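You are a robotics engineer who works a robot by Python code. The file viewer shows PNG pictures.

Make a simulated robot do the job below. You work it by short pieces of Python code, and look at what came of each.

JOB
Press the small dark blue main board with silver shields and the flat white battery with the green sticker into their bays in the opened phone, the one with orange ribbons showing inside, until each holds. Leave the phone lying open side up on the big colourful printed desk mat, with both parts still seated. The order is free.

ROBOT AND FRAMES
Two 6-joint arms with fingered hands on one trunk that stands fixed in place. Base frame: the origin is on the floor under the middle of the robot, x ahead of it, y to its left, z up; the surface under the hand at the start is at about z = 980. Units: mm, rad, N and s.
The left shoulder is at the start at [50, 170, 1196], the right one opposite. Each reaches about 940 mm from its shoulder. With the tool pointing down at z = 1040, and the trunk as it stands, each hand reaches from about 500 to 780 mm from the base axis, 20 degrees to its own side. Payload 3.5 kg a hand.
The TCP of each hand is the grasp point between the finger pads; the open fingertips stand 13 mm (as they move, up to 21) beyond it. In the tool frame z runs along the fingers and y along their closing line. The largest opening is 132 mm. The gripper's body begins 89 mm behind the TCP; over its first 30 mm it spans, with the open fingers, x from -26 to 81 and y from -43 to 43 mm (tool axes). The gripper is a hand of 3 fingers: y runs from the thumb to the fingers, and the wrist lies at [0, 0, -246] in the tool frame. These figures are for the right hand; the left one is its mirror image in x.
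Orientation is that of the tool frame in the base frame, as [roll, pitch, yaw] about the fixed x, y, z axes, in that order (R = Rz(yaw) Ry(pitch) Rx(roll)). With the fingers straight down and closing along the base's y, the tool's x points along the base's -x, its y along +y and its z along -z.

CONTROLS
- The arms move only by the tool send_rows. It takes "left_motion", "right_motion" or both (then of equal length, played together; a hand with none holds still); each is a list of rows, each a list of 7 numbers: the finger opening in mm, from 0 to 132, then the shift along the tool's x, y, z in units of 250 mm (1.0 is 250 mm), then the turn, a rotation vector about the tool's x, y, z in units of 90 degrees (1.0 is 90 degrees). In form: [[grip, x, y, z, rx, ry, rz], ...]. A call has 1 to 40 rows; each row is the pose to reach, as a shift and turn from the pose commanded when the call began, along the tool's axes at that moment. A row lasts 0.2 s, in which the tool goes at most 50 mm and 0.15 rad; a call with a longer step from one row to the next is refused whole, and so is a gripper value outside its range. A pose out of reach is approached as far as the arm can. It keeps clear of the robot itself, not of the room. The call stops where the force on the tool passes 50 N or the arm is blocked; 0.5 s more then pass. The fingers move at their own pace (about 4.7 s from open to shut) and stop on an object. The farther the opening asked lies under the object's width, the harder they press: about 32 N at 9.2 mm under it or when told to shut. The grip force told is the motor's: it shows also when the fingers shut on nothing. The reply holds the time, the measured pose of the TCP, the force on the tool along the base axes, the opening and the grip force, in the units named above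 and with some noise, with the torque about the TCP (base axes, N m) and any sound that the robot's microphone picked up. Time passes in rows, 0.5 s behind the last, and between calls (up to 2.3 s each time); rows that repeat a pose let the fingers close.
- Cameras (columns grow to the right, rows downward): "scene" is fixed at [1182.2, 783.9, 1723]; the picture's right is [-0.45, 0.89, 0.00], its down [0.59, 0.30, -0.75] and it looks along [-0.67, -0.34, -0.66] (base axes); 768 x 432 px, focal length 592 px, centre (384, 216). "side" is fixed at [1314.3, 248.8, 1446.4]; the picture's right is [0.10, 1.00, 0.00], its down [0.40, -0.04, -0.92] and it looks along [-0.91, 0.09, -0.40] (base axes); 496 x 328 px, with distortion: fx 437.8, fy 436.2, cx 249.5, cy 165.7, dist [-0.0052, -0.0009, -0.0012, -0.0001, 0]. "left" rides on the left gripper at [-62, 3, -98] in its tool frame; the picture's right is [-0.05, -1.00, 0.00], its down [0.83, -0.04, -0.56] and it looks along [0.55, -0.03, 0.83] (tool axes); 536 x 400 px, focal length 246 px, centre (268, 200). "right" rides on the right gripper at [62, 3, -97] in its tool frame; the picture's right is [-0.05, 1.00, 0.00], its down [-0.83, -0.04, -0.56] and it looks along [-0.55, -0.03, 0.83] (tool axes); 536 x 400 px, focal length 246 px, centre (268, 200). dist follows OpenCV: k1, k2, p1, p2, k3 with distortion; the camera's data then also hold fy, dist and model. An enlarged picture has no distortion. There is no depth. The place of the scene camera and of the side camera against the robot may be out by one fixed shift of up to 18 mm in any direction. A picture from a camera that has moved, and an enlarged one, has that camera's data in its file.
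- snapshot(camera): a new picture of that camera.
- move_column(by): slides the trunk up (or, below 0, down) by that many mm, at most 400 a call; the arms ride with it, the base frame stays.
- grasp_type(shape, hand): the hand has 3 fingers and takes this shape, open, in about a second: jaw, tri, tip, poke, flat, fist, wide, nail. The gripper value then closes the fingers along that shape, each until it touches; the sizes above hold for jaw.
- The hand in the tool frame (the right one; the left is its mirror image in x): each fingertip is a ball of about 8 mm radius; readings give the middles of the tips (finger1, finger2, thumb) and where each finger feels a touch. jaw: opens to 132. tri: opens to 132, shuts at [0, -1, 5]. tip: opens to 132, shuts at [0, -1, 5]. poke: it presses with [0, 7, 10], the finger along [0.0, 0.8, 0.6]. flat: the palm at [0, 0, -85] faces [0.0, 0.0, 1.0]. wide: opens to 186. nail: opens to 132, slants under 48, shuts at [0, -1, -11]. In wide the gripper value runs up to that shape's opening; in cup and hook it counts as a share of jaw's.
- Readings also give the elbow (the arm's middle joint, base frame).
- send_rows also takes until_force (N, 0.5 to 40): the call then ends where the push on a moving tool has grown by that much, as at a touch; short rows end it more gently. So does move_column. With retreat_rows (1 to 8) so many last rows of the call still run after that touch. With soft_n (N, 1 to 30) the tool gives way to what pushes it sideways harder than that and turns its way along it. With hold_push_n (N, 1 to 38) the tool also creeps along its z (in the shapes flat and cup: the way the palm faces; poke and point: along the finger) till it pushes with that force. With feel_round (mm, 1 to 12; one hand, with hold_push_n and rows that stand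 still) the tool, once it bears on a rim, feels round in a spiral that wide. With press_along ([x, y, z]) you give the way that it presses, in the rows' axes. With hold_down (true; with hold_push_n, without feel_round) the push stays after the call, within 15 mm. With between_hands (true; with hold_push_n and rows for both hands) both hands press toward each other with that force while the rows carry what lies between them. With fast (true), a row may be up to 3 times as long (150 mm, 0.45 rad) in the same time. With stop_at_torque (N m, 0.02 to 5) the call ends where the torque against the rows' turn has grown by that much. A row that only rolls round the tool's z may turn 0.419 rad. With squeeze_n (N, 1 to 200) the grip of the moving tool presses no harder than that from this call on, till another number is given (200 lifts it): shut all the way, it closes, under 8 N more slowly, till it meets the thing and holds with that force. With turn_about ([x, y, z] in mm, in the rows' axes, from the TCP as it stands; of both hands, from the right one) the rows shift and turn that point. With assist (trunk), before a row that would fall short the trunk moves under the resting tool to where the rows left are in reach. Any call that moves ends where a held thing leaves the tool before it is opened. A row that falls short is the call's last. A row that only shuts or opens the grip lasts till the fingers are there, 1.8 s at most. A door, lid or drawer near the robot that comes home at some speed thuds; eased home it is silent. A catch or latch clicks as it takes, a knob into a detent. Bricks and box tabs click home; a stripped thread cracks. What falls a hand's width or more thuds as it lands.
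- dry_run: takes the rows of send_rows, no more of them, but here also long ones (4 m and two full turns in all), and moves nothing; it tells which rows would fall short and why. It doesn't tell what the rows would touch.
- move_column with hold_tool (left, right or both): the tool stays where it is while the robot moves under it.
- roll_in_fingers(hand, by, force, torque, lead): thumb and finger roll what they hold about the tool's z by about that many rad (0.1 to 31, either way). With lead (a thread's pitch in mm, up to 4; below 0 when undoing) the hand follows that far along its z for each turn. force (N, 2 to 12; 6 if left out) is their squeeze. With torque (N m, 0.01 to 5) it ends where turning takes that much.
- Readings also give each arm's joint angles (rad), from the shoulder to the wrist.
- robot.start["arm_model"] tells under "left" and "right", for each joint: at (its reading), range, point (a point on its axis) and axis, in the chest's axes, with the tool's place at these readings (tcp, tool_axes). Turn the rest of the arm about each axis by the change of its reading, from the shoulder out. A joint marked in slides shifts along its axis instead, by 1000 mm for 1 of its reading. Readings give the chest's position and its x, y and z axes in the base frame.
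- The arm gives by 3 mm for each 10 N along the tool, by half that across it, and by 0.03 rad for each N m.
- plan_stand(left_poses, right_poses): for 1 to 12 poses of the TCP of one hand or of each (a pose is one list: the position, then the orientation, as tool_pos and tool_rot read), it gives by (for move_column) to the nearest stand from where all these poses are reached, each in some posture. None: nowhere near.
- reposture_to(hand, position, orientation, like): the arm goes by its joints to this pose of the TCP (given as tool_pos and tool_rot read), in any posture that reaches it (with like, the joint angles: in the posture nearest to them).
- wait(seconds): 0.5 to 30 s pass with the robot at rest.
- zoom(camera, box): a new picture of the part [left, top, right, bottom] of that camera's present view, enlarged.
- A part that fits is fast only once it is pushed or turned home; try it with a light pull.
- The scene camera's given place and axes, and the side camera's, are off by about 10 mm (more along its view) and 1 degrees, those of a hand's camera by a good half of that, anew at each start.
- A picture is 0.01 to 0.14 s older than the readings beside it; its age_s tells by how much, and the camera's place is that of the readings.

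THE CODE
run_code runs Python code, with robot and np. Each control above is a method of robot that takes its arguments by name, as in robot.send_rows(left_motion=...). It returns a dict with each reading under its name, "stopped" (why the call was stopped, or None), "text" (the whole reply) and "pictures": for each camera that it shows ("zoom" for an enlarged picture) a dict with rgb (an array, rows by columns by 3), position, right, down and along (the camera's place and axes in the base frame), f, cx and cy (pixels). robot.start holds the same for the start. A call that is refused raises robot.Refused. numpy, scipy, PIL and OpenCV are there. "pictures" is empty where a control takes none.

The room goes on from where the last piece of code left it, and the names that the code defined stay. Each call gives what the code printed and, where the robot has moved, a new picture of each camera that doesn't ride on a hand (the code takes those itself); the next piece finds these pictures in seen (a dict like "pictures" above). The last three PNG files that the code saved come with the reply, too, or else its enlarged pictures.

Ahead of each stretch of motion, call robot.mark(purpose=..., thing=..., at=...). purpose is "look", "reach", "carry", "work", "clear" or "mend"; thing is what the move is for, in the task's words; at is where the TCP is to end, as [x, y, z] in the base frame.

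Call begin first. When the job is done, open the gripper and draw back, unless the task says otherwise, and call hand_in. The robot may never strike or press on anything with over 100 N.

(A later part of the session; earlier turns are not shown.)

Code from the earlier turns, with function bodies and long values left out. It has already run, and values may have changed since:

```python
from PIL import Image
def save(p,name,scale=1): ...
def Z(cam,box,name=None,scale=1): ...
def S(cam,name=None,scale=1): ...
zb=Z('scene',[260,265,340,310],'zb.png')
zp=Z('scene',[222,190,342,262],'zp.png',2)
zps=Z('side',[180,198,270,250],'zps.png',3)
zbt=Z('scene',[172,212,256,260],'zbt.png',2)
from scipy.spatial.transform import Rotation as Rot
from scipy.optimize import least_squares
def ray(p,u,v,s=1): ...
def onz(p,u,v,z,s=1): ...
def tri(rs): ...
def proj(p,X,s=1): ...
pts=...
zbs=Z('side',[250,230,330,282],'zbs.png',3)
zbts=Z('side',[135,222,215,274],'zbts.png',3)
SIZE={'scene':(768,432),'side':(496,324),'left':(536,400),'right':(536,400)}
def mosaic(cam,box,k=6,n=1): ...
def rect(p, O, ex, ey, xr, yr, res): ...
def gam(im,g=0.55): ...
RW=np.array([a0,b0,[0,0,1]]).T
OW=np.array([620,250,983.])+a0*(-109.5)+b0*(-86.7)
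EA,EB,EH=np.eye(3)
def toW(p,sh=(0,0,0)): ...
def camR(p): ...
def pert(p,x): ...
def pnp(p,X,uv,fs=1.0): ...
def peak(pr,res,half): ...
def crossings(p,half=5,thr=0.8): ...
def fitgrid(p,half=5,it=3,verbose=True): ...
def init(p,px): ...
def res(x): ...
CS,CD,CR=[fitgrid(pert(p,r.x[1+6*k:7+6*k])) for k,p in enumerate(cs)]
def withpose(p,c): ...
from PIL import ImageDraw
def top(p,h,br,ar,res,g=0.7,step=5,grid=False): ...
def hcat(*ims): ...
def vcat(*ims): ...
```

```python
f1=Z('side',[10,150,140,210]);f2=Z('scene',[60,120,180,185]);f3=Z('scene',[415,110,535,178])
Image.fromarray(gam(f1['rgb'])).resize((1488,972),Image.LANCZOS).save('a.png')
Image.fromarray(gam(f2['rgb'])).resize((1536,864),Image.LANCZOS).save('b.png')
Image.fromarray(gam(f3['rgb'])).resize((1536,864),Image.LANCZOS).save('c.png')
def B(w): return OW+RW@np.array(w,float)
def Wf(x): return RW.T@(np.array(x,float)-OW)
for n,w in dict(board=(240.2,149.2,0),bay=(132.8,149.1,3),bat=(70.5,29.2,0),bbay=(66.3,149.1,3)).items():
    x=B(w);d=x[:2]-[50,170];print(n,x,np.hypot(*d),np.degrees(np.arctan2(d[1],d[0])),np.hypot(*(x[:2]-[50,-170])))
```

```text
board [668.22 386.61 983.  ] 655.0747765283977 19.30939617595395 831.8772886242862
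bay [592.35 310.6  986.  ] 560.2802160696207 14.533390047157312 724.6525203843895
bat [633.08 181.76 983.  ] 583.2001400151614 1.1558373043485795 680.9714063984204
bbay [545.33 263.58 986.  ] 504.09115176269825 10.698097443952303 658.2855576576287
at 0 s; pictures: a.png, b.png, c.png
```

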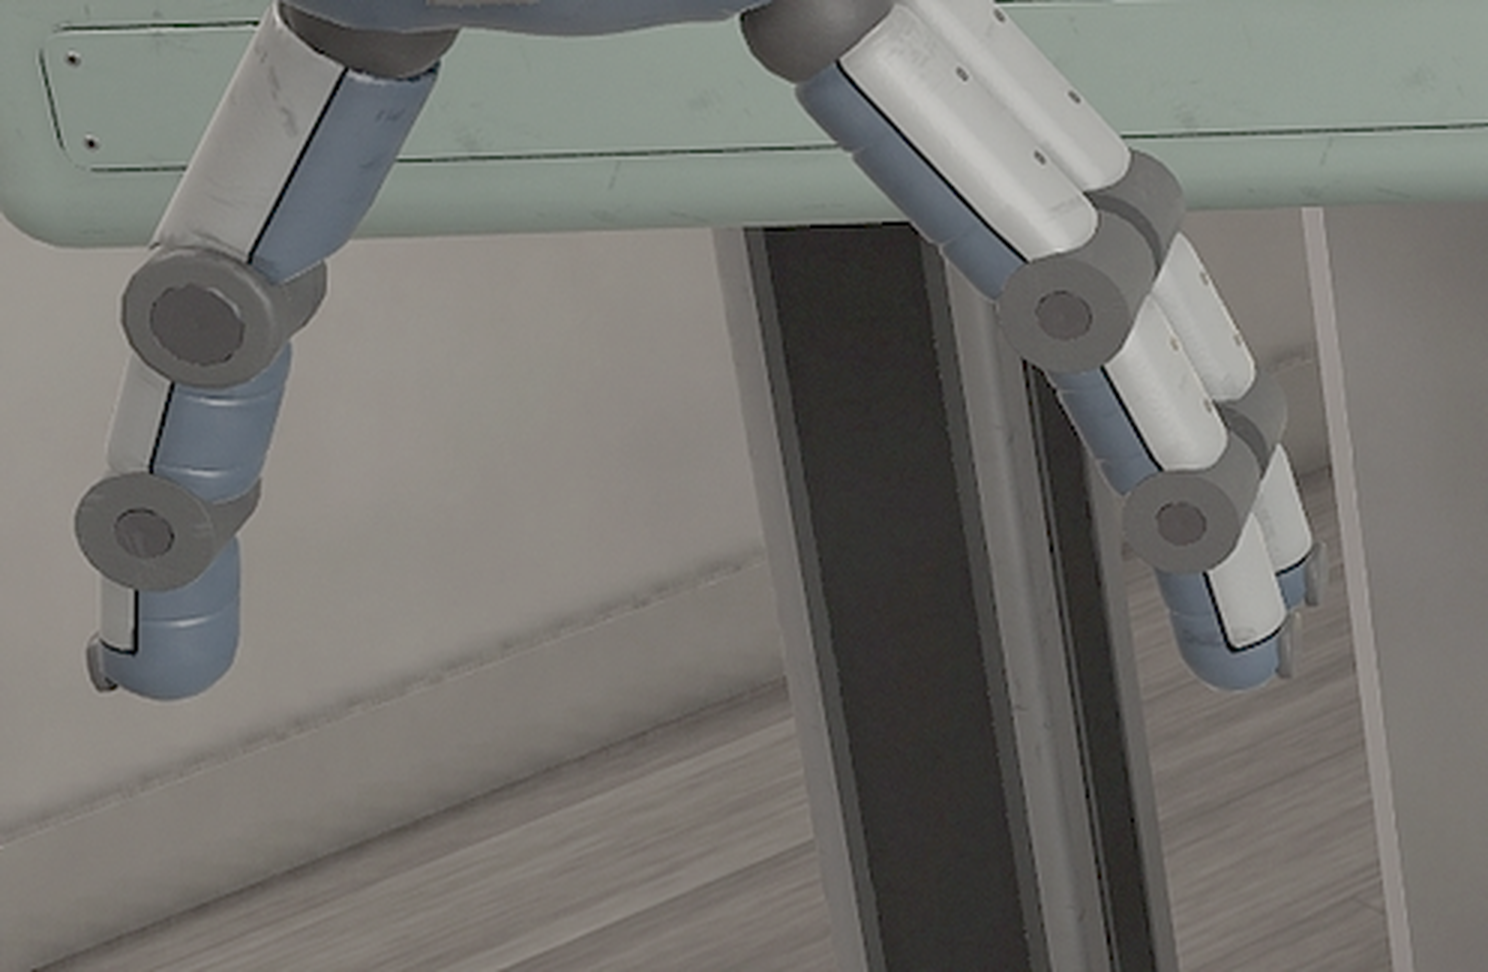

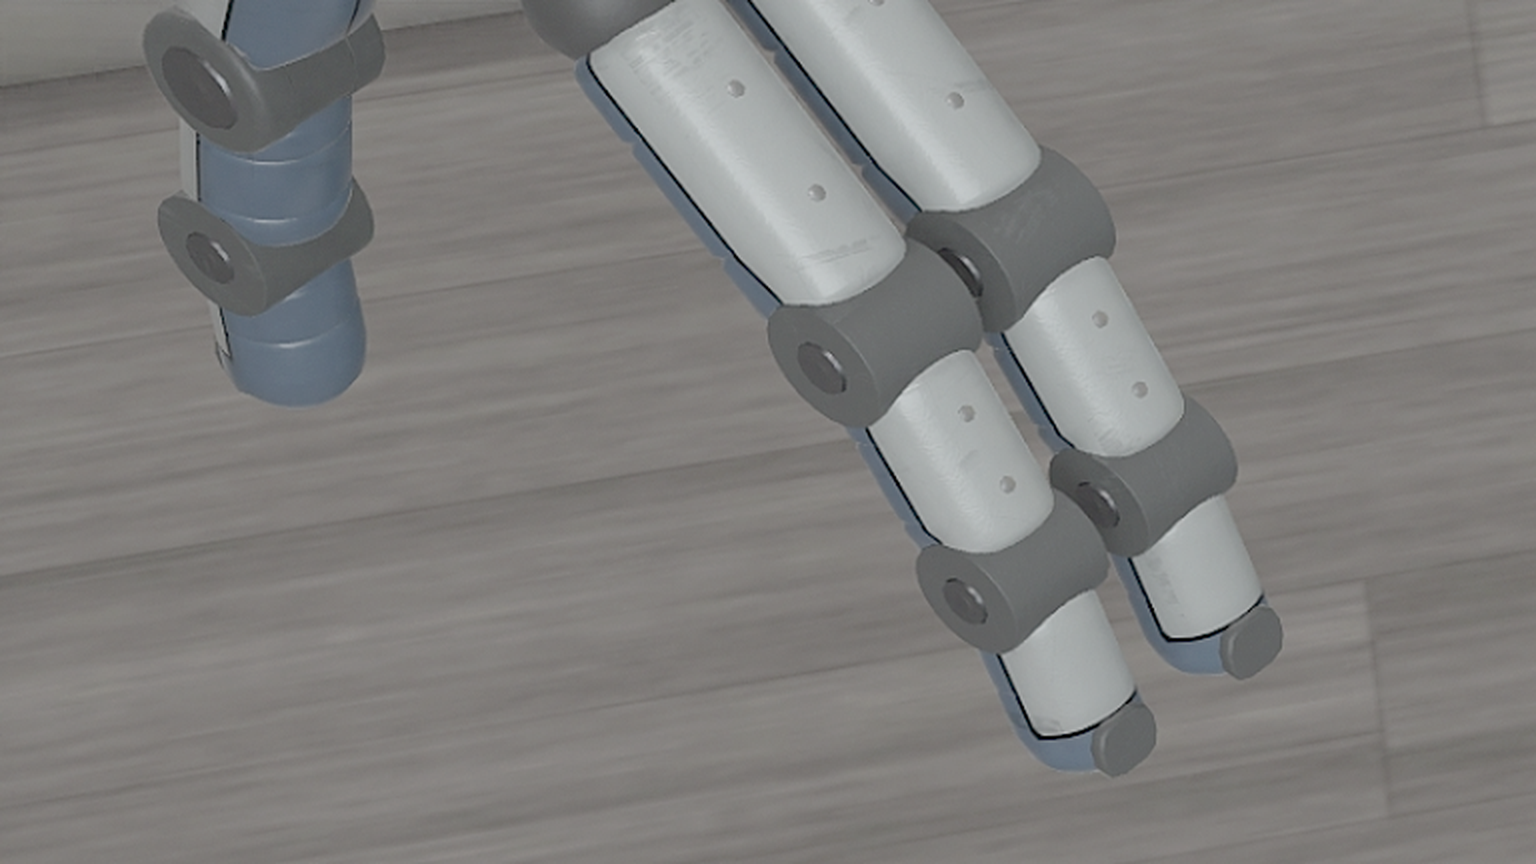

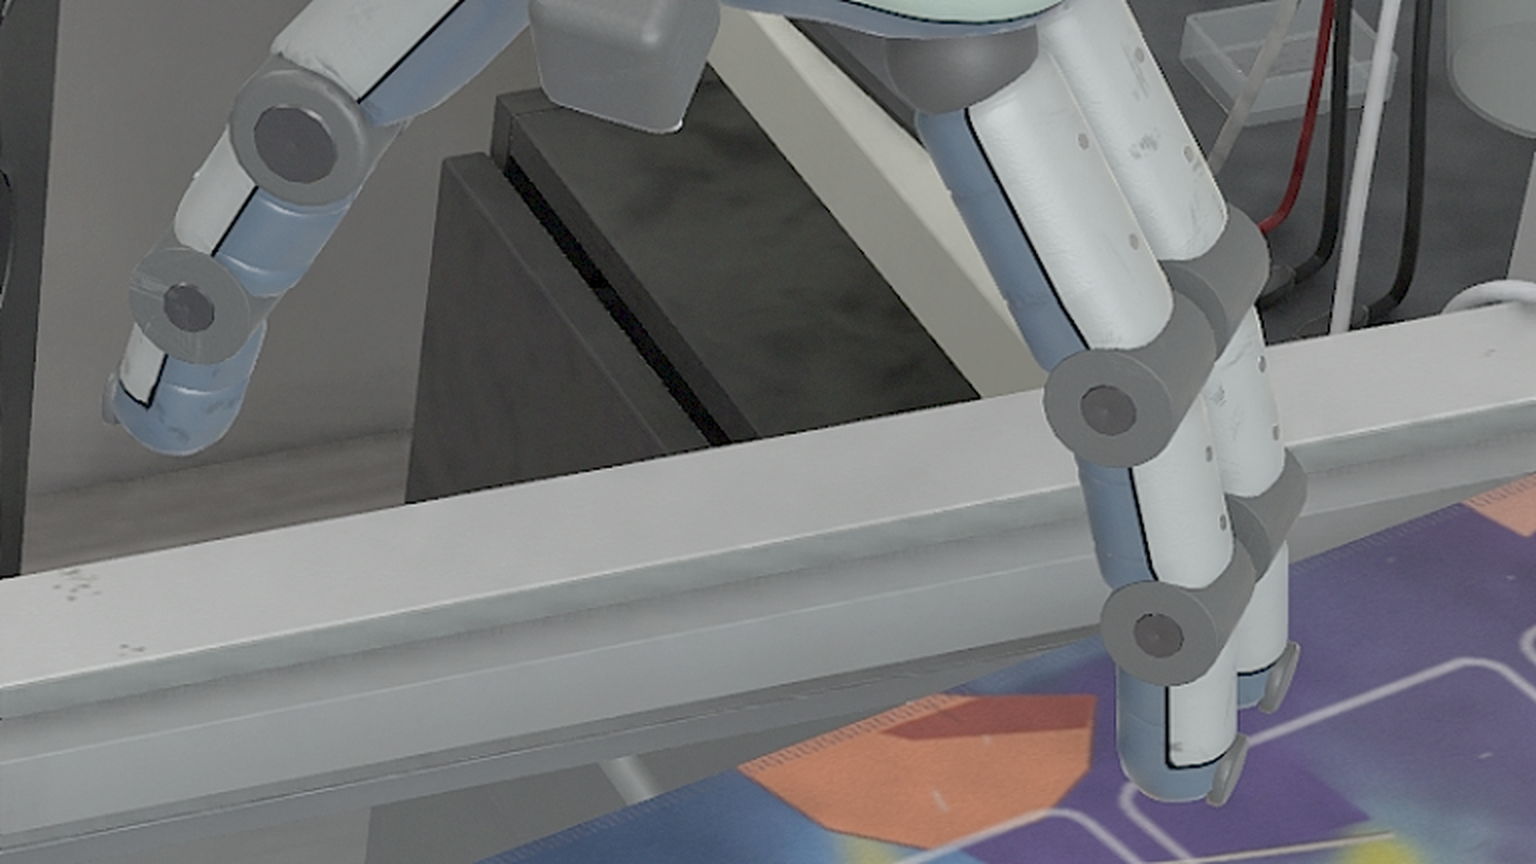

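```python
MM=withpose(mosaic('scene',[170,120,760,372],3,1),CS)
im=top(MM,0,(-40,900),(-80,440),.6,g=.8,step=50);d=ImageDraw.Draw(im)
sh=Wf([50,170,983])
for rr in (430,690):
    d.ellipse([(sh[1]-rr+40)/.6,(sh[0]-rr+80)/.6,(sh[1]+rr+40)/.6,(sh[0]+rr+80)/.6],outline=(255,0,0))
im.save('a.png')
def pose(r,h='left'):
    return np.array(r[h+'_tool_pos'],float),Rot.from_euler('xyz',r[h+'_tool_rot']).as_matrix()
def Rdown(ydeg):
    y=np.array([np.cos(np.radians(ydeg)),np.sin(np.radians(ydeg)),0]);z=np.array([0,0,-1.])
    return np.array([np.cross(y,z),y,z]).T
def row(p0,R0,p,R,g):
    return [float(g),*map(float,R0.T@(p-p0)/250),*map(float,Rot.from_matrix(R0.T@R).as_rotvec()/(np.pi/2))]
p0,R0=pose(robot.start)
for w,yd in (((240,145,60),45),((240,145,-2),45),((70.5,29.2,14),135),((70.5,29.2,14),-45),((70.5,29.2,14),45)):
    r=robot.dry_run(left_motion=[row(p0,R0,B(w)+[0,0,40],Rdown(yd),80),row(p0,R0,B(w),Rdown(yd),80)]);print(w,yd,r['text'])
print(r.keys())
print(robot.snapshot(camera='left')['text'])
```

```text
(240, 145, 60) 45 every row is in reach
left fingertips at the last pose, as now bent (base frame): [[732.0, 425.0, 1039.0], [715.0, 442.0, 1039.0], [618.0, 329.0, 1040.0]]
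(240, 145, -2) 45 every row is in reach
left fingertips at the last pose, as now bent (base frame): [[732.0, 425.0, 977.0], [715.0, 442.0, 977.0], [618.0, 329.0, 978.0]]
(70.5, 29.2, 14) 135 every row is in reach
left fingertips at the last pose, as now bent (base frame): [[589.0, 241.0, 993.0], [572.0, 224.0, 993.0], [686.0, 127.0, 994.0]]
(70.5, 29.2, 14) -45 every row is in reach
left fingertips at the last pose, as now bent (base frame): [[677.0, 119.0, 993.0], [694.0, 136.0, 993.0], [580.0, 233.0, 994.0]]
(70.5, 29.2, 14) 45 every row is in reach
left fingertips at the last pose, as now bent (base frame): [[694.0, 224.0, 993.0], [677.0, 241.0, 993.0], [580.0, 127.0, 994.0]]
dict_keys(['stopped', 'text', 'every row is in reach', 'left fingertips at the last pose, as now bent (base frame)', 'pictures'])
taken
at 0 s; pictures: scene, side, a.png
```

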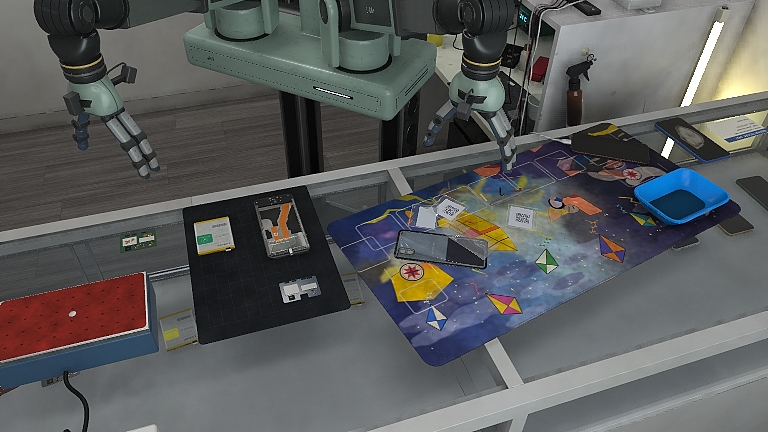

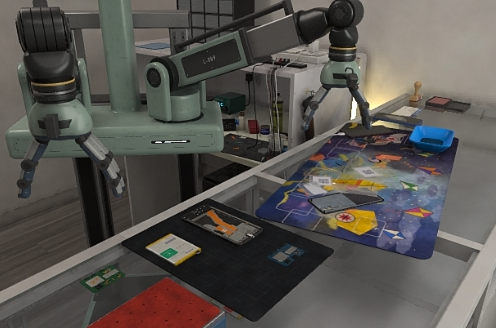

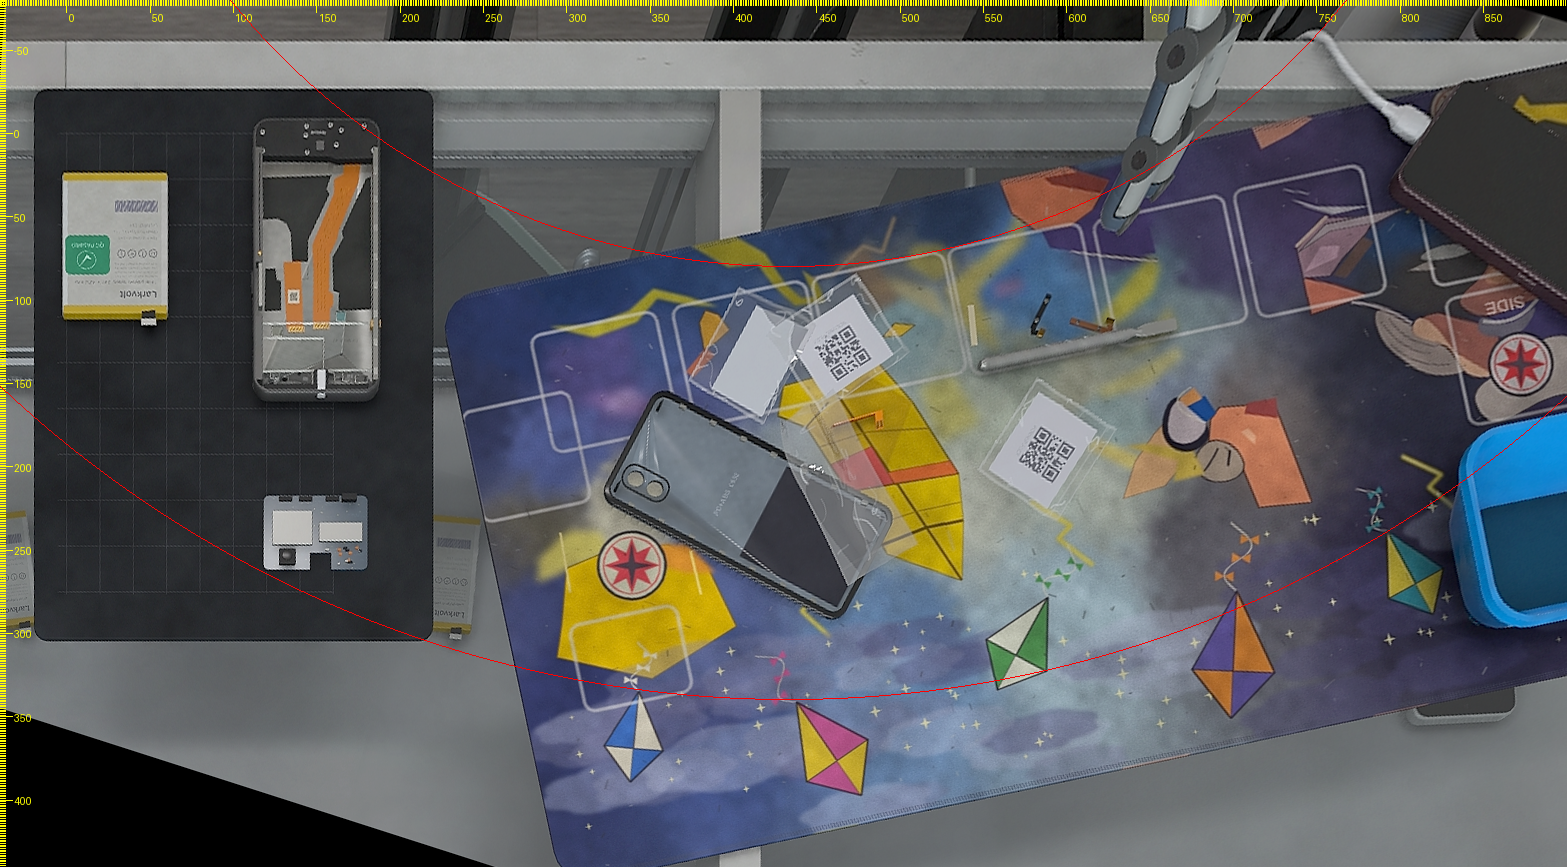

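```python
ST={'p':pose(robot.start)[0],'R':Rdown(90),'g':132.,'last':robot.start}
LOG=[]
def show(r):
    ST['last']=r;LOG.append(r)
    print('\n'.join(l for l in r['text'].split('\n') if not l.startswith(('right_','chest','trunk','left_elbow'))))
    p,R=pose(r);print('  W tcp',Wf(p),'cmd',Wf(ST['p']),'rot err deg',np.degrees(RW.T@Rot.from_matrix(R@ST['R'].T).as_rotvec()))
    print('  W tips',[Wf(p+R@np.array(t)) for t in r['left_fingertips']])
def path(p1,R1=None,g=None,via=(),n=None,vmax=42,wmax=.13):
    # Bezier through control points 'via', eased
    p0,R0=ST['p'],ST['R'];R1=R0 if R1 is None else R1;g=ST['g'] if g is None else g
    C=np.array([p0,*via,p1]);t=np.linspace(0,1,400);P=np.repeat(C[None],400,0)
    while P.shape[1]>1: P=P[:,:-1]*(1-t)[:,None,None]+P[:,1:]*t[:,None,None]
    P=P[:,0];s=np.r_[0,np.cumsum(np.linalg.norm(np.diff(P,axis=0),axis=1))]
    rv=Rot.from_matrix(R0.T@R1).as_rotvec()
    n=max(n or 1,int(np.ceil(1.5*s[-1]/vmax)),int(np.ceil(1.5*np.linalg.norm(rv)/wmax)))
    rows=[]
    for k in range(1,n+1):
        u=k/n;u=3*u*u-2*u**3
        p=np.array([np.interp(u*s[-1],s,P[:,i]) for i in range(3)]) if s[-1]>1e-6 else p1
        rows.append(row(p0,R0,p,R0@Rot.from_rotvec(rv*u).as_matrix(),g))
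    return rows,np.array(p1,float),R1,g
def go(p1,R1=None,g=None,via=(),n=None,vmax=42,wmax=.13,**kw):
    rows,p1,R1,g=path(p1,R1,g,via,n,vmax,wmax)
    r=robot.send_rows(left_motion=rows,**kw)
    ST.update(p=p1,R=R1,g=g)
    if r['stopped'] or 'hold_push_n' in kw: ST['p']=pose(r)[0]
    show(r);return r
def mark(purpose,thing,at): robot.mark(purpose=purpose,thing=thing,at=[float(round(v,1)) for v in at])
tgt=B((238,148,40))
mark('reach','main board',B((238,148,-2)))
show(robot.grasp_type(shape='nail',hand='left'))
r=go(tgt,Rdown(45),42,via=[B((238,170,120))],n=16)
print(r['pictures'].keys())
l1=S('left','a.png',2)
```

```text
time_s: 0.9
left_tool_pos: [374.7, 555.6, 1131.2]
left_tool_rot: [-3.139, 0.001, -3.141]
left_contact_force: [0.8, 0.7, -0.7]
left_ft_torque: [-0.02, -0.02, -0.01]
left_grip_width: 131.9
left_grip_force: 0.1
left_shape: nail
left_fingertips: [[-11.4, 74.2, 5.1], [12.7, 73.7, 4.8], [0.2, -74.7, 4.2]]
left_joint angles: [0.869, 1.92, 0.0, 0.117, 0.0, -1.92, 0.702]
  W tcp [152.14 476.25 148.2 ] cmd [152.49 477.59 148.4 ] rot err deg [-0.15  0.06  0.03]
  W tips [array([212.63, 520.67, 142.92]), array([195.23, 537.35, 143.2 ]), array([ 99.2 , 423.52, 144.19])]
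time_s: 5.2
left_tool_pos: [668.8, 383.8, 1022.8]
left_tool_rot: [-3.14, 0.0, 2.36]
left_contact_force: [0.1, -0.5, -0.3]
left_ft_torque: [-0.01, 0.0, -0.01]
left_grip_width: 41.3
left_grip_force: 0.1
left_shape: nail
left_fingertips: [[-11.9, 28.4, -11.3], [11.5, 29.8, -11.1], [-0.4, -29.5, -11.5]]
left_joint angles: [0.332, 1.684, 0.0, 0.239, -0.002, -1.686, 0.457]
left joints allow a turn about the tool's z of: [3.316, -2.443]
  W tcp [238.62 146.8   39.8 ] cmd [238. 148.  40.] rot err deg [-0.    0.09  0.22]
  W tips [array([267.08, 135.01,  51.05]), array([268.39, 158.42,  50.85]), array([209.14, 146.29,  51.35])]
dict_keys([])
at 5 s; pictures: scene, side, a.png
```

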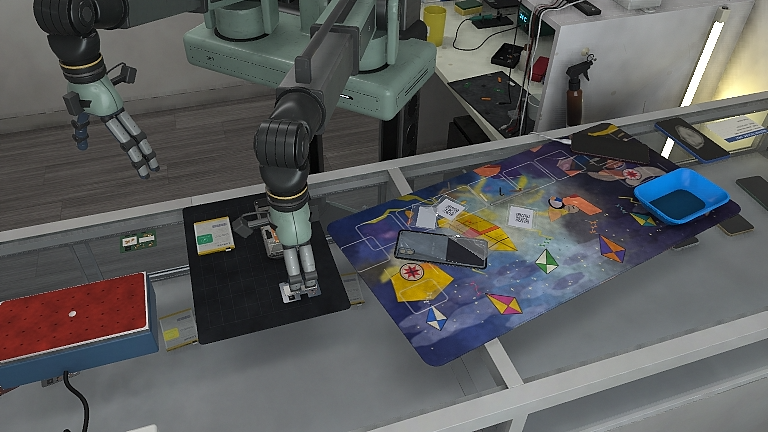

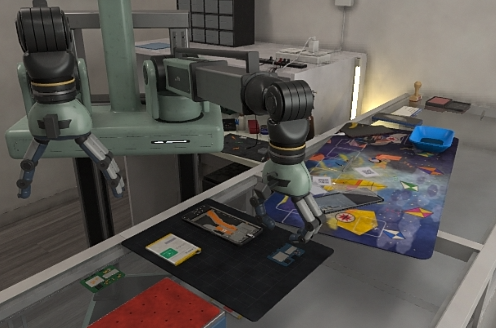

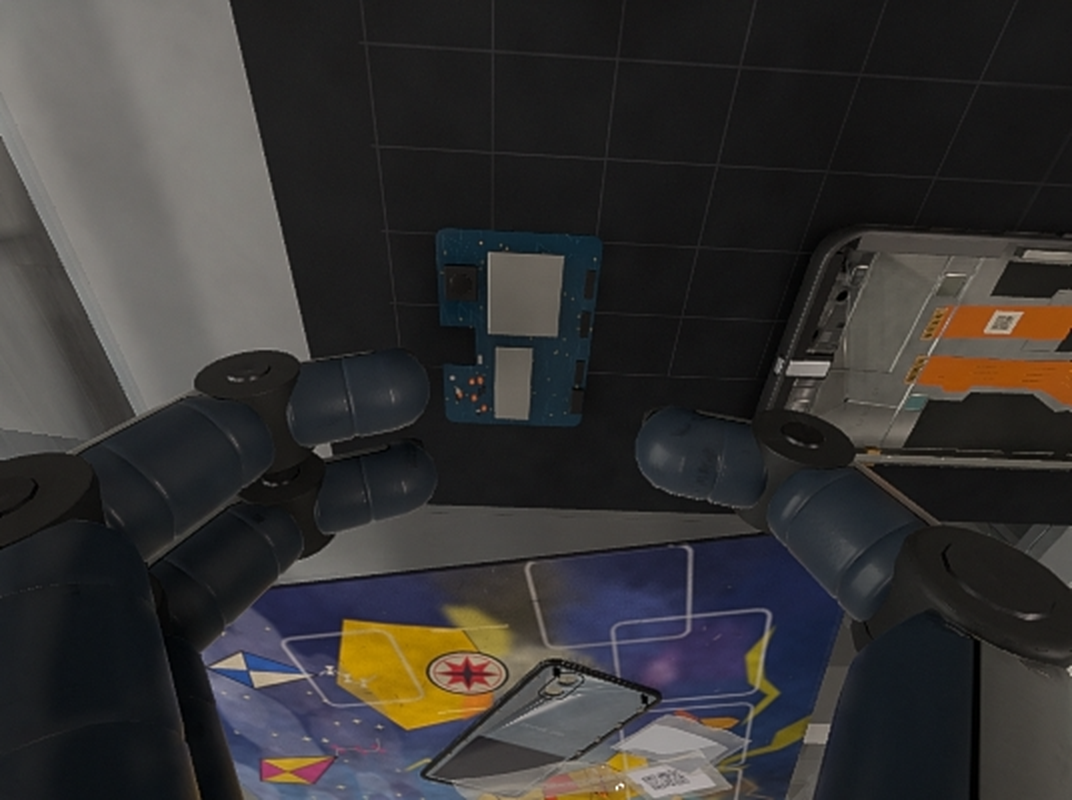

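```python
def handview(k=3,box=(0,0,536,270),n=1):
    m=mosaic('left',list(box),k,n);w=toW(m)
    if 'HC' in globals():   # known mount error, in camera axes
        Rc=camR(w);w=pert(w,np.r_[Rc@HC[:3],Rc@HC[3:]])
    c=fitgrid(w);c['raw']=toW(m);return c
H1=handview()
w=H1['raw'];Rc=camR(w)
dx=np.r_[Rot.from_matrix(camR(H1)@Rc.T).as_rotvec(),H1['position']-w['position']]
print(np.degrees(dx[:3]),dx[3:],w['position'])
def zat(cam,X,k=6,n=2):
    C={'scene':CS,'side':CD}[cam];p0=robot.start['pictures'][cam]
    u,v=proj(withpose(p0,C),X);W,H=SIZE[cam]
    box=[int(round(u-W/k/2)),int(round(v-H/k/2))];box+=[box[0]+int(round(W/k)),box[1]+int(round(H/k))]
    ps=[Z(cam,box) for _ in range(n)];p=withpose(ps[0],C);p['rgb']=np.mean([q['rgb'] for q in ps],0).astype(np.uint8);p['cam']=cam
    return p
def big(p,s,g=.6): return Image.fromarray(gam(p['rgb'],g)).resize((int(p['rgb'].shape[1]*s),int(p['rgb'].shape[0]*s)),Image.BICUBIC)
def tipsW(r=None):
    r=r or ST['last'];p,R=pose(r);return np.array([Wf(p+R@np.array(t)) for t in r['left_fingertips']])
def drawtips(p,s,T,rad=(8,8,9)):
    im=big(p,s);d=ImageDraw.Draw(im)
    for t,ra in zip(T,rad):
        v=t-p['position'];D=np.linalg.norm(v);v/=D;e1=np.cross(v,[0,0,1.]);e1/=np.linalg.norm(e1);e2=np.cross(v,e1)
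        th=np.linspace(0,2*np.pi,60);rr=ra/np.sqrt(1-(ra/D)**2)
        d.line([tuple(x) for x in proj(p,t+rr*(np.outer(np.cos(th),e1)+np.outer(np.sin(th),e2)),s)],fill=(255,0,0))
    return im
T=tipsW()
s1=zat('side',T.mean(0));s2=zat('scene',T.mean(0))
drawtips(s1,3,T).save('a.png');drawtips(s2,2,T).save('b.png');drawtips(H1,1,T).save('c.png')
```

```text
left n 18 / 18 rms px 0.08 pos [238.87  83.81 132.1 ]
[-0.37  0.32 -0.27] [-2.08 -0.42 -5.4 ] [240.95  84.23 137.5 ]
at 5 s; pictures: a.png, b.png, c.png
```

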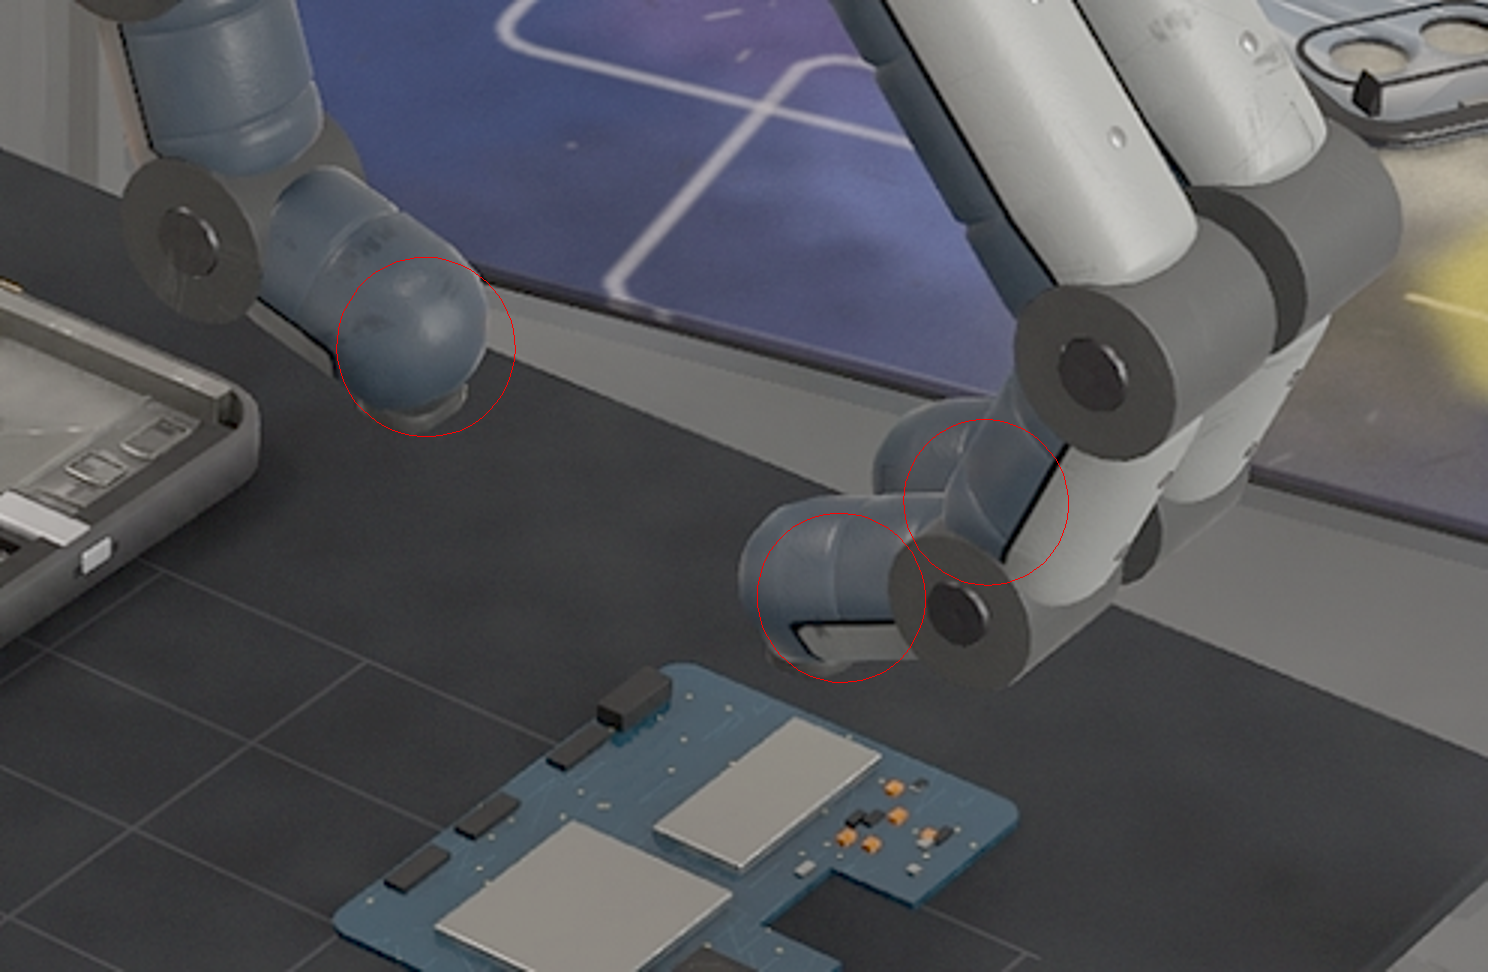

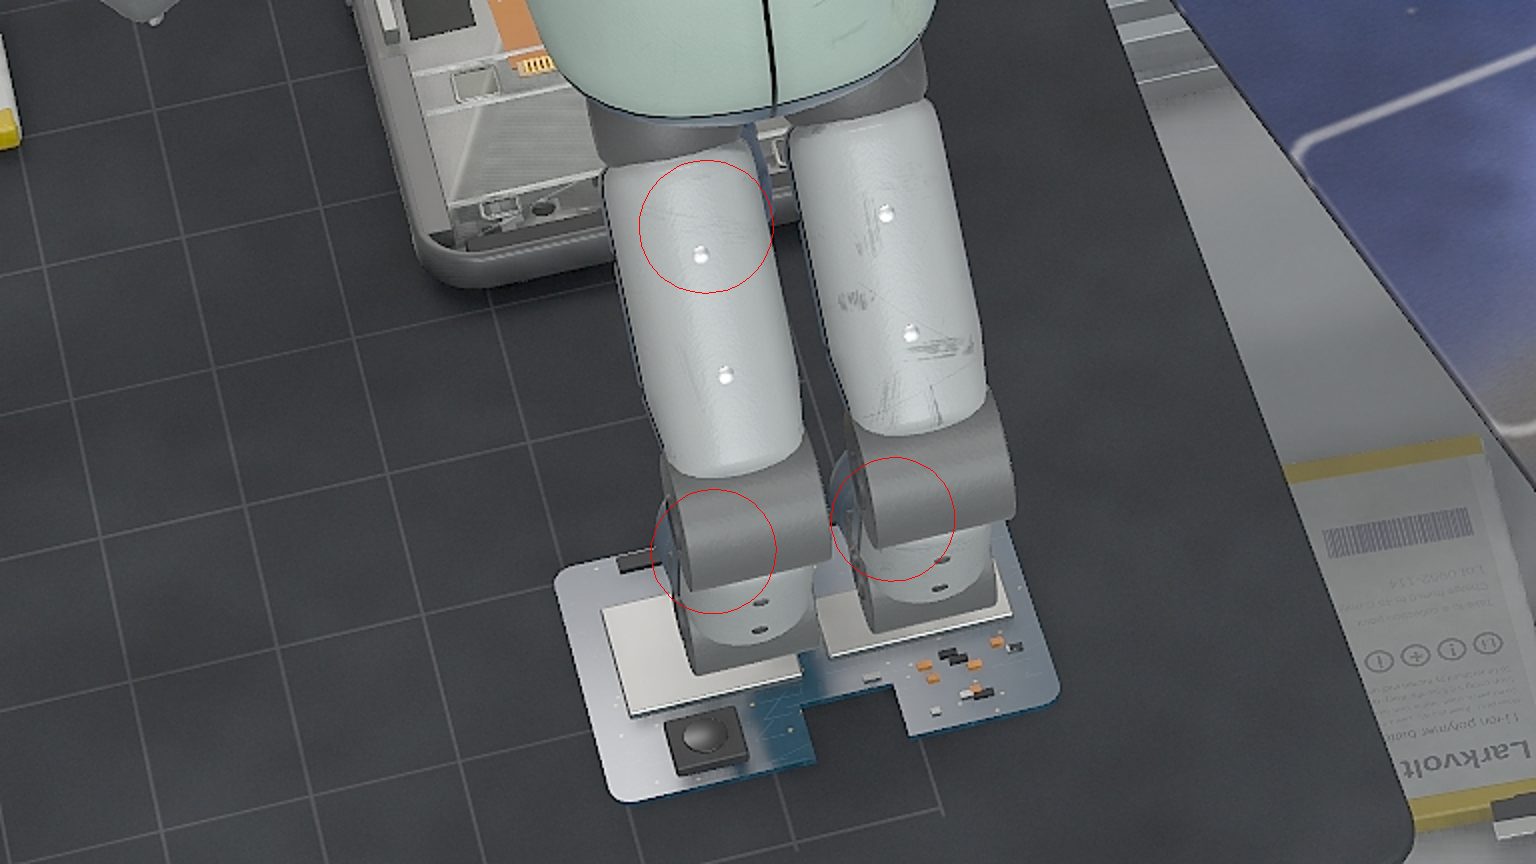

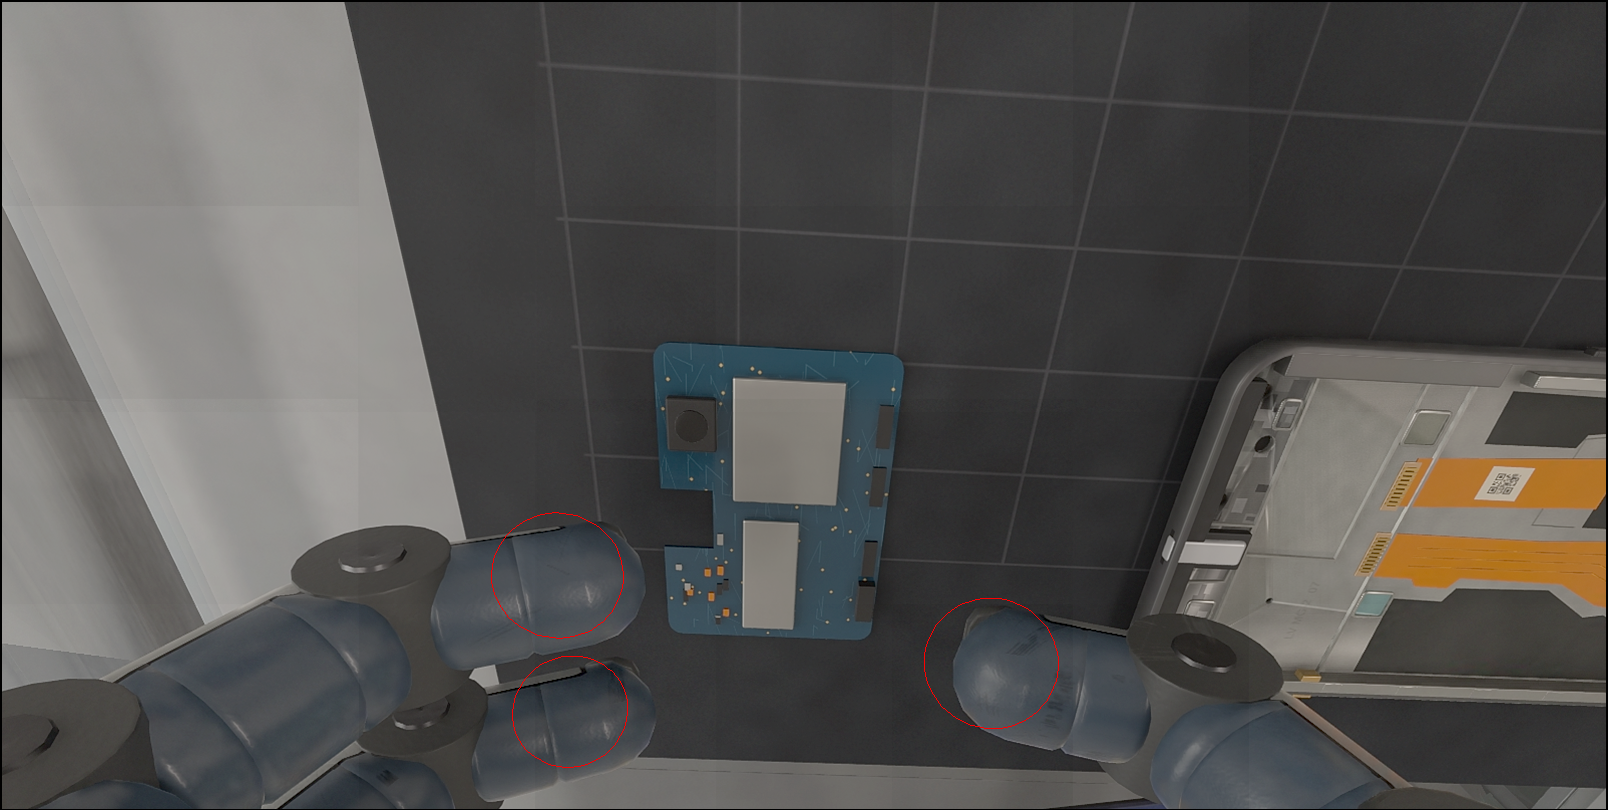

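```python
def fitball(obs,x0,r0=8.):
    rs=[ray(p,u,v,s) for p,s,uv in obs for u,v in uv]
    r=least_squares(lambda x:[np.linalg.norm(np.cross(x[:3]-o,d))-x[3] for o,d in rs],np.r_[x0,r0]);return r.x,np.std(r.fun)
print(T)
print(fitball([(s1,3,[(738,575),(752,528),(790,500),(748,618)]),(H1,1,[(645,578),(634,614),(610,636),(634,542)])],T[0]))
print(fitball([(s1,3,[(873,478),(888,432),(925,405)]),(H1,1,[(655,712),(644,747),(620,765),(645,681)])],T[1]))
print(fitball([(s1,3,[(487,325),(470,378),(412,407),(352,385),(470,270)]),(H1,1,[(953,668),(966,710),(995,731),(970,627)])],T[2]))
print(tri([ray(s1,959,614,3),ray(H1,372,553)]),tri([ray(s1,189,240,3),ray(H1,1204,650)]))
def hz(H,X,k=6,n=2):
    p0=robot.start['pictures']['left'];u,v=proj(withpose(p0,H),X);W_,H_=SIZE['left']
    box=[int(np.clip(round(u-W_/k/2),0,W_-W_/k)),int(np.clip(round(v-H_/k/2),0,H_-H_/k))];box+=[box[0]+int(W_/k),box[1]+int(H_/k)]
    ps=[Z('left',box) for _ in range(n)];p=withpose(ps[0],H);p['rgb']=np.mean([q['rgb'] for q in ps],0).astype(np.uint8);p['cam']='left';return p
h1=hz(H1,T[0]+[-6,6,-3]);h2=hz(H1,T[2]+[-3,0,-3])
hcat(big(h1,1.6,.5),big(h2,1.6,.5)).save('a.png')
h3=hz(H1,[140,145,4],3.5);big(h3,2.5).save('b.png')
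hcat(top(h3,6.5,(105,192),(100,170),.1),top(h3,3,(105,192),(100,170),.1)).save('c.png')
```

```text
[[267.08 135.01  51.05]
 [268.39 158.42  50.85]
 [209.14 146.29  51.35]]
(array([264.01, 135.38,  51.66,   7.81]), np.float64(0.20470679958452717))
(array([264.27, 158.69,  51.2 ,   7.94]), np.float64(0.1055225833548112))
(array([206.1 , 146.85,  52.67,   8.35]), np.float64(0.13236386795090857))
(array([284.6 , 127.6 ,  60.01]), [np.float64(0.2209582533942253), np.float64(0.22095825339424055)]) (array([186.05, 136.69,  59.57]), [np.float64(0.035929620808888396), np.float64(0.03592962080891825)])
at 5 s; pictures: a.png, b.png, c.png
```

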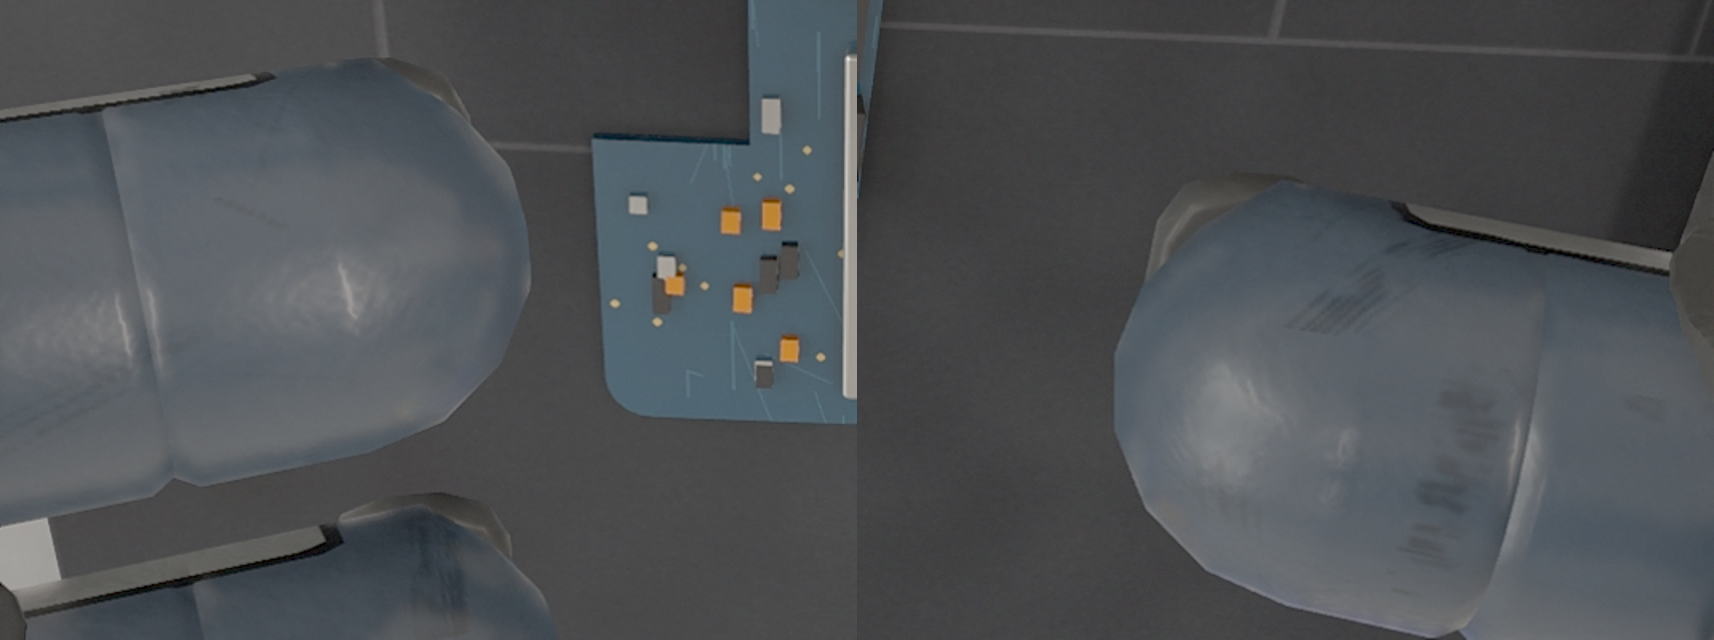

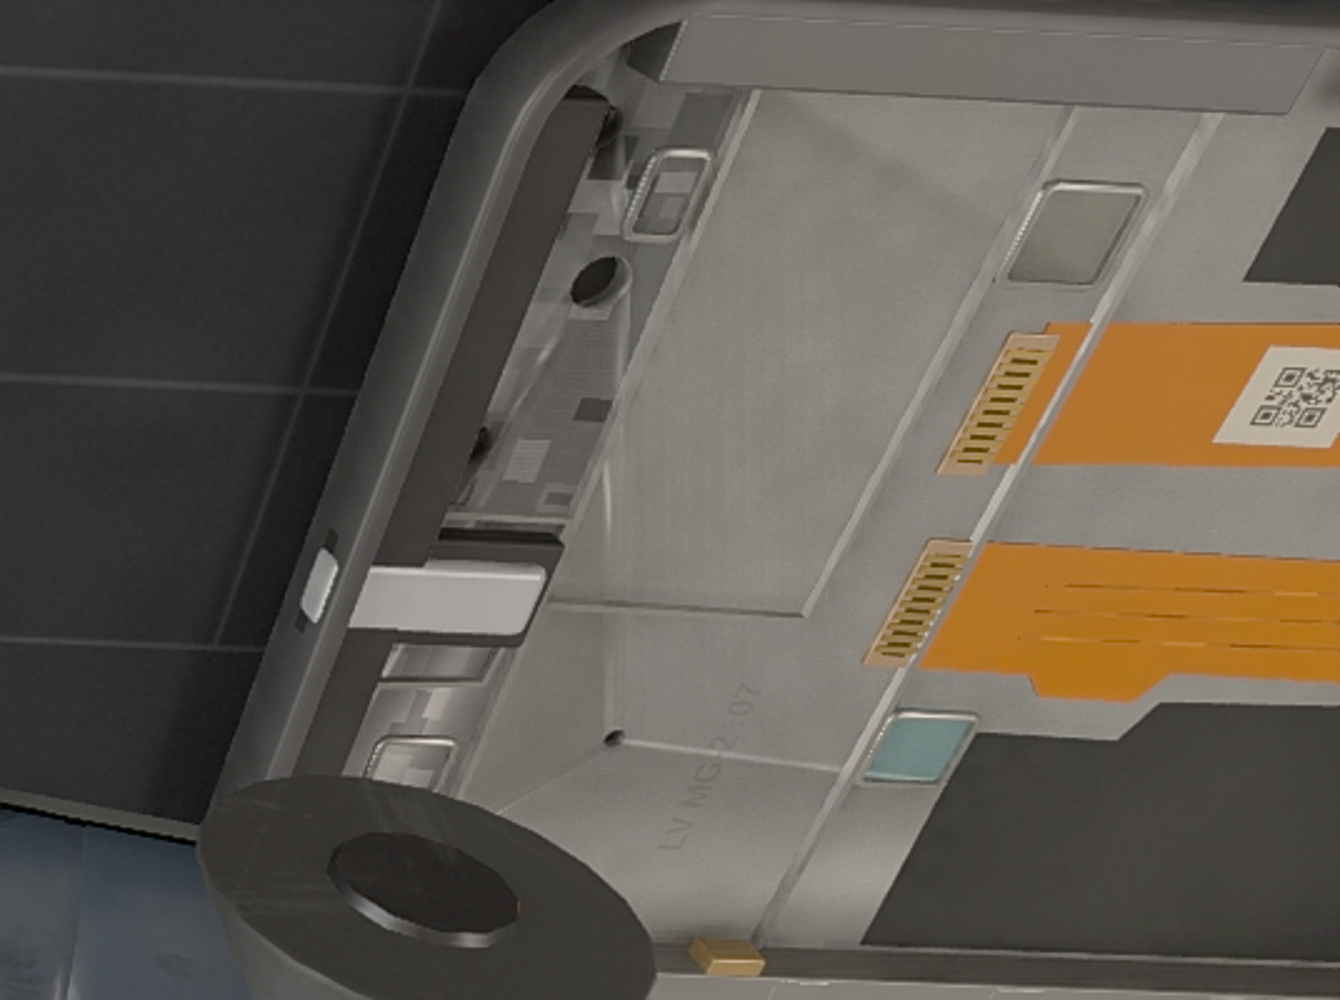

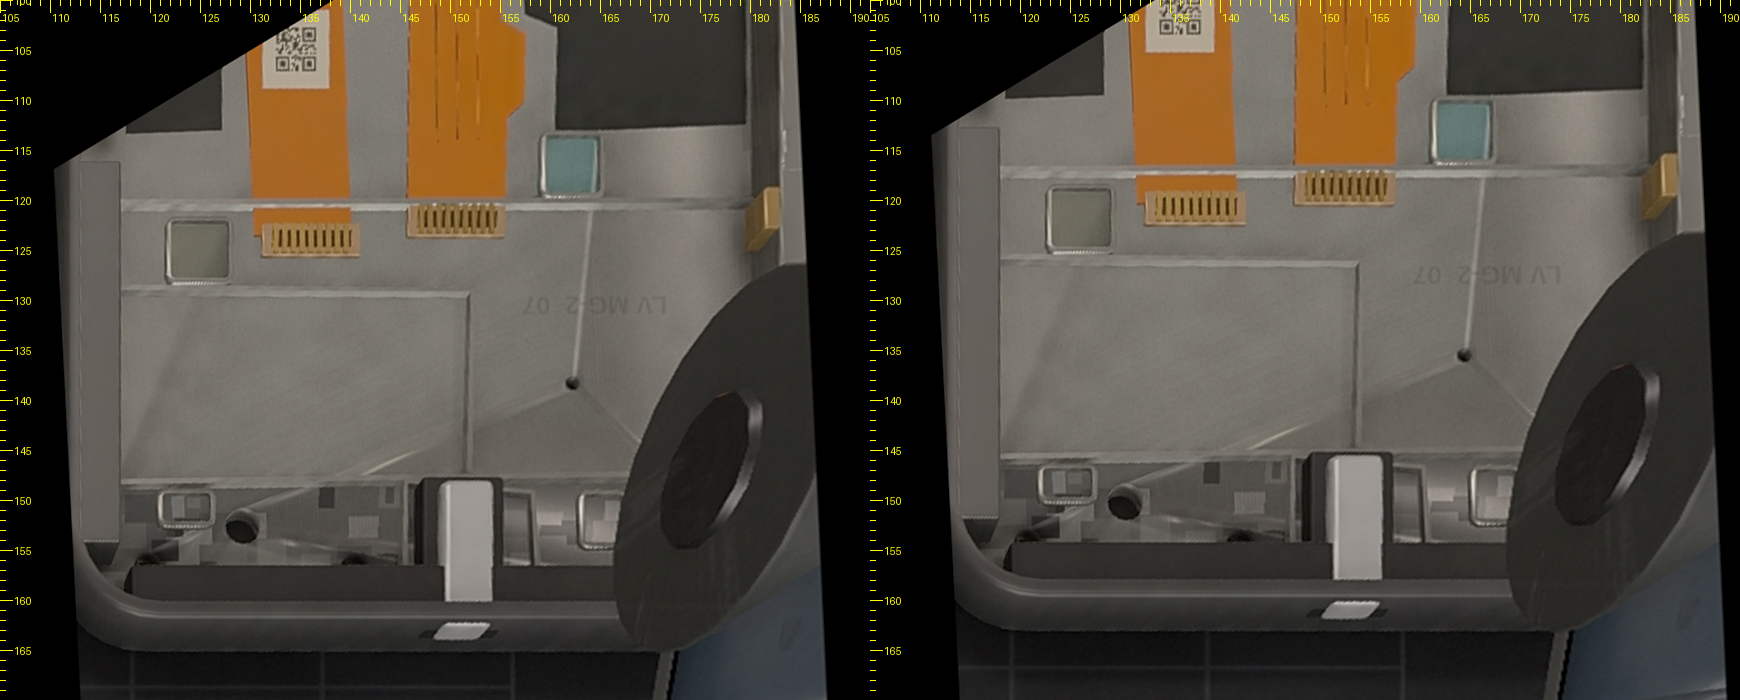

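```python
OW=OW+RW@np.array([2.6,-.7,-.5])
# hand-eye from this view
Rt=RW.T@Rdown(45);pt=np.array([235.4,146.95,40.5])
HE_R=Rt.T@camR(H1);HE_p=Rt.T@(H1['position']-pt);print(HE_p)
def camfrom(p,pw,Rw):
    q=dict(p);q['position']=pw+Rw@HE_p;q['right'],q['down'],q['along']=(Rw@HE_R).T;return q
def toolof(H):
    R=camR(H)@HE_R.T;return H['position']-R@HE_p,R
def handview(k=3,box=(0,0,536,270),n=1):
    m=mosaic('left',list(box),k,n);p,R=pose(ST['last'])
    c=fitgrid(camfrom(m,Wf(p),RW.T@R));p,R=toolof(c)
    print('  true tcp',p,'rot vs cmd (a,b,h deg)',np.degrees(Rot.from_matrix(R@(RW.T@ST['R']).T).as_rotvec()))
    return c
def sync(H): ST['p']=B(toolof(H)[0])
def tipsH(H,r=None):
    p,R=toolof(H);return np.array([p+R@np.array(t) for t in (r or ST['last'])['left_fingertips']])
sync(H1)
mark('reach','main board',B((240.5,151.7,-1)))
r=go(B((240.5,151.7,3)),n=5)
H2=handview();T=tipsH(H2);print(T)
drawtips(H2,1,T).save('a.png');s1=zat('side',T.mean(0));big(s1,3).save('b.png')
```

```text
[-63.14   3.47 -91.6 ]
time_s: 7.0
left_tool_pos: [668.0, 389.3, 988.4]
left_tool_rot: [-3.14, 0.0, 2.36]
left_contact_force: [0.5, 0.1, 0.9]
left_ft_torque: [0.02, -0.01, 0.01]
left_grip_width: 41.3
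left_grip_force: 0.0
left_shape: nail
left_fingertips: [[-11.9, 28.4, -11.3], [11.5, 29.8, -11.1], [-0.4, -29.5, -11.5]]
left_joint angles: [0.34, 1.63, 0.0, 0.237, -0.002, -1.632, 0.449]
left joints allow a turn about the tool's z of: [3.316, -2.443]
  W tcp [239.34 151.96   5.9 ] cmd [240.5 151.7   3. ] rot err deg [-0.    0.09  0.22]
  W tips [array([267.8 , 140.17,  17.15]), array([269.11, 163.57,  16.95]), array([209.86, 151.45,  17.45])]
left n 9 / 11 rms px 0.08 pos [241.8   88.58  96.36]
  true tcp [238.33 151.73   4.76] rot vs cmd (a,b,h deg) [ 0.01 -0.    0.01]
[[266.73 139.83  16.06]
 [268.12 163.23  15.86]
 [208.82 151.33  16.26]]
at 7 s; pictures: scene, side, a.png, b.png
```

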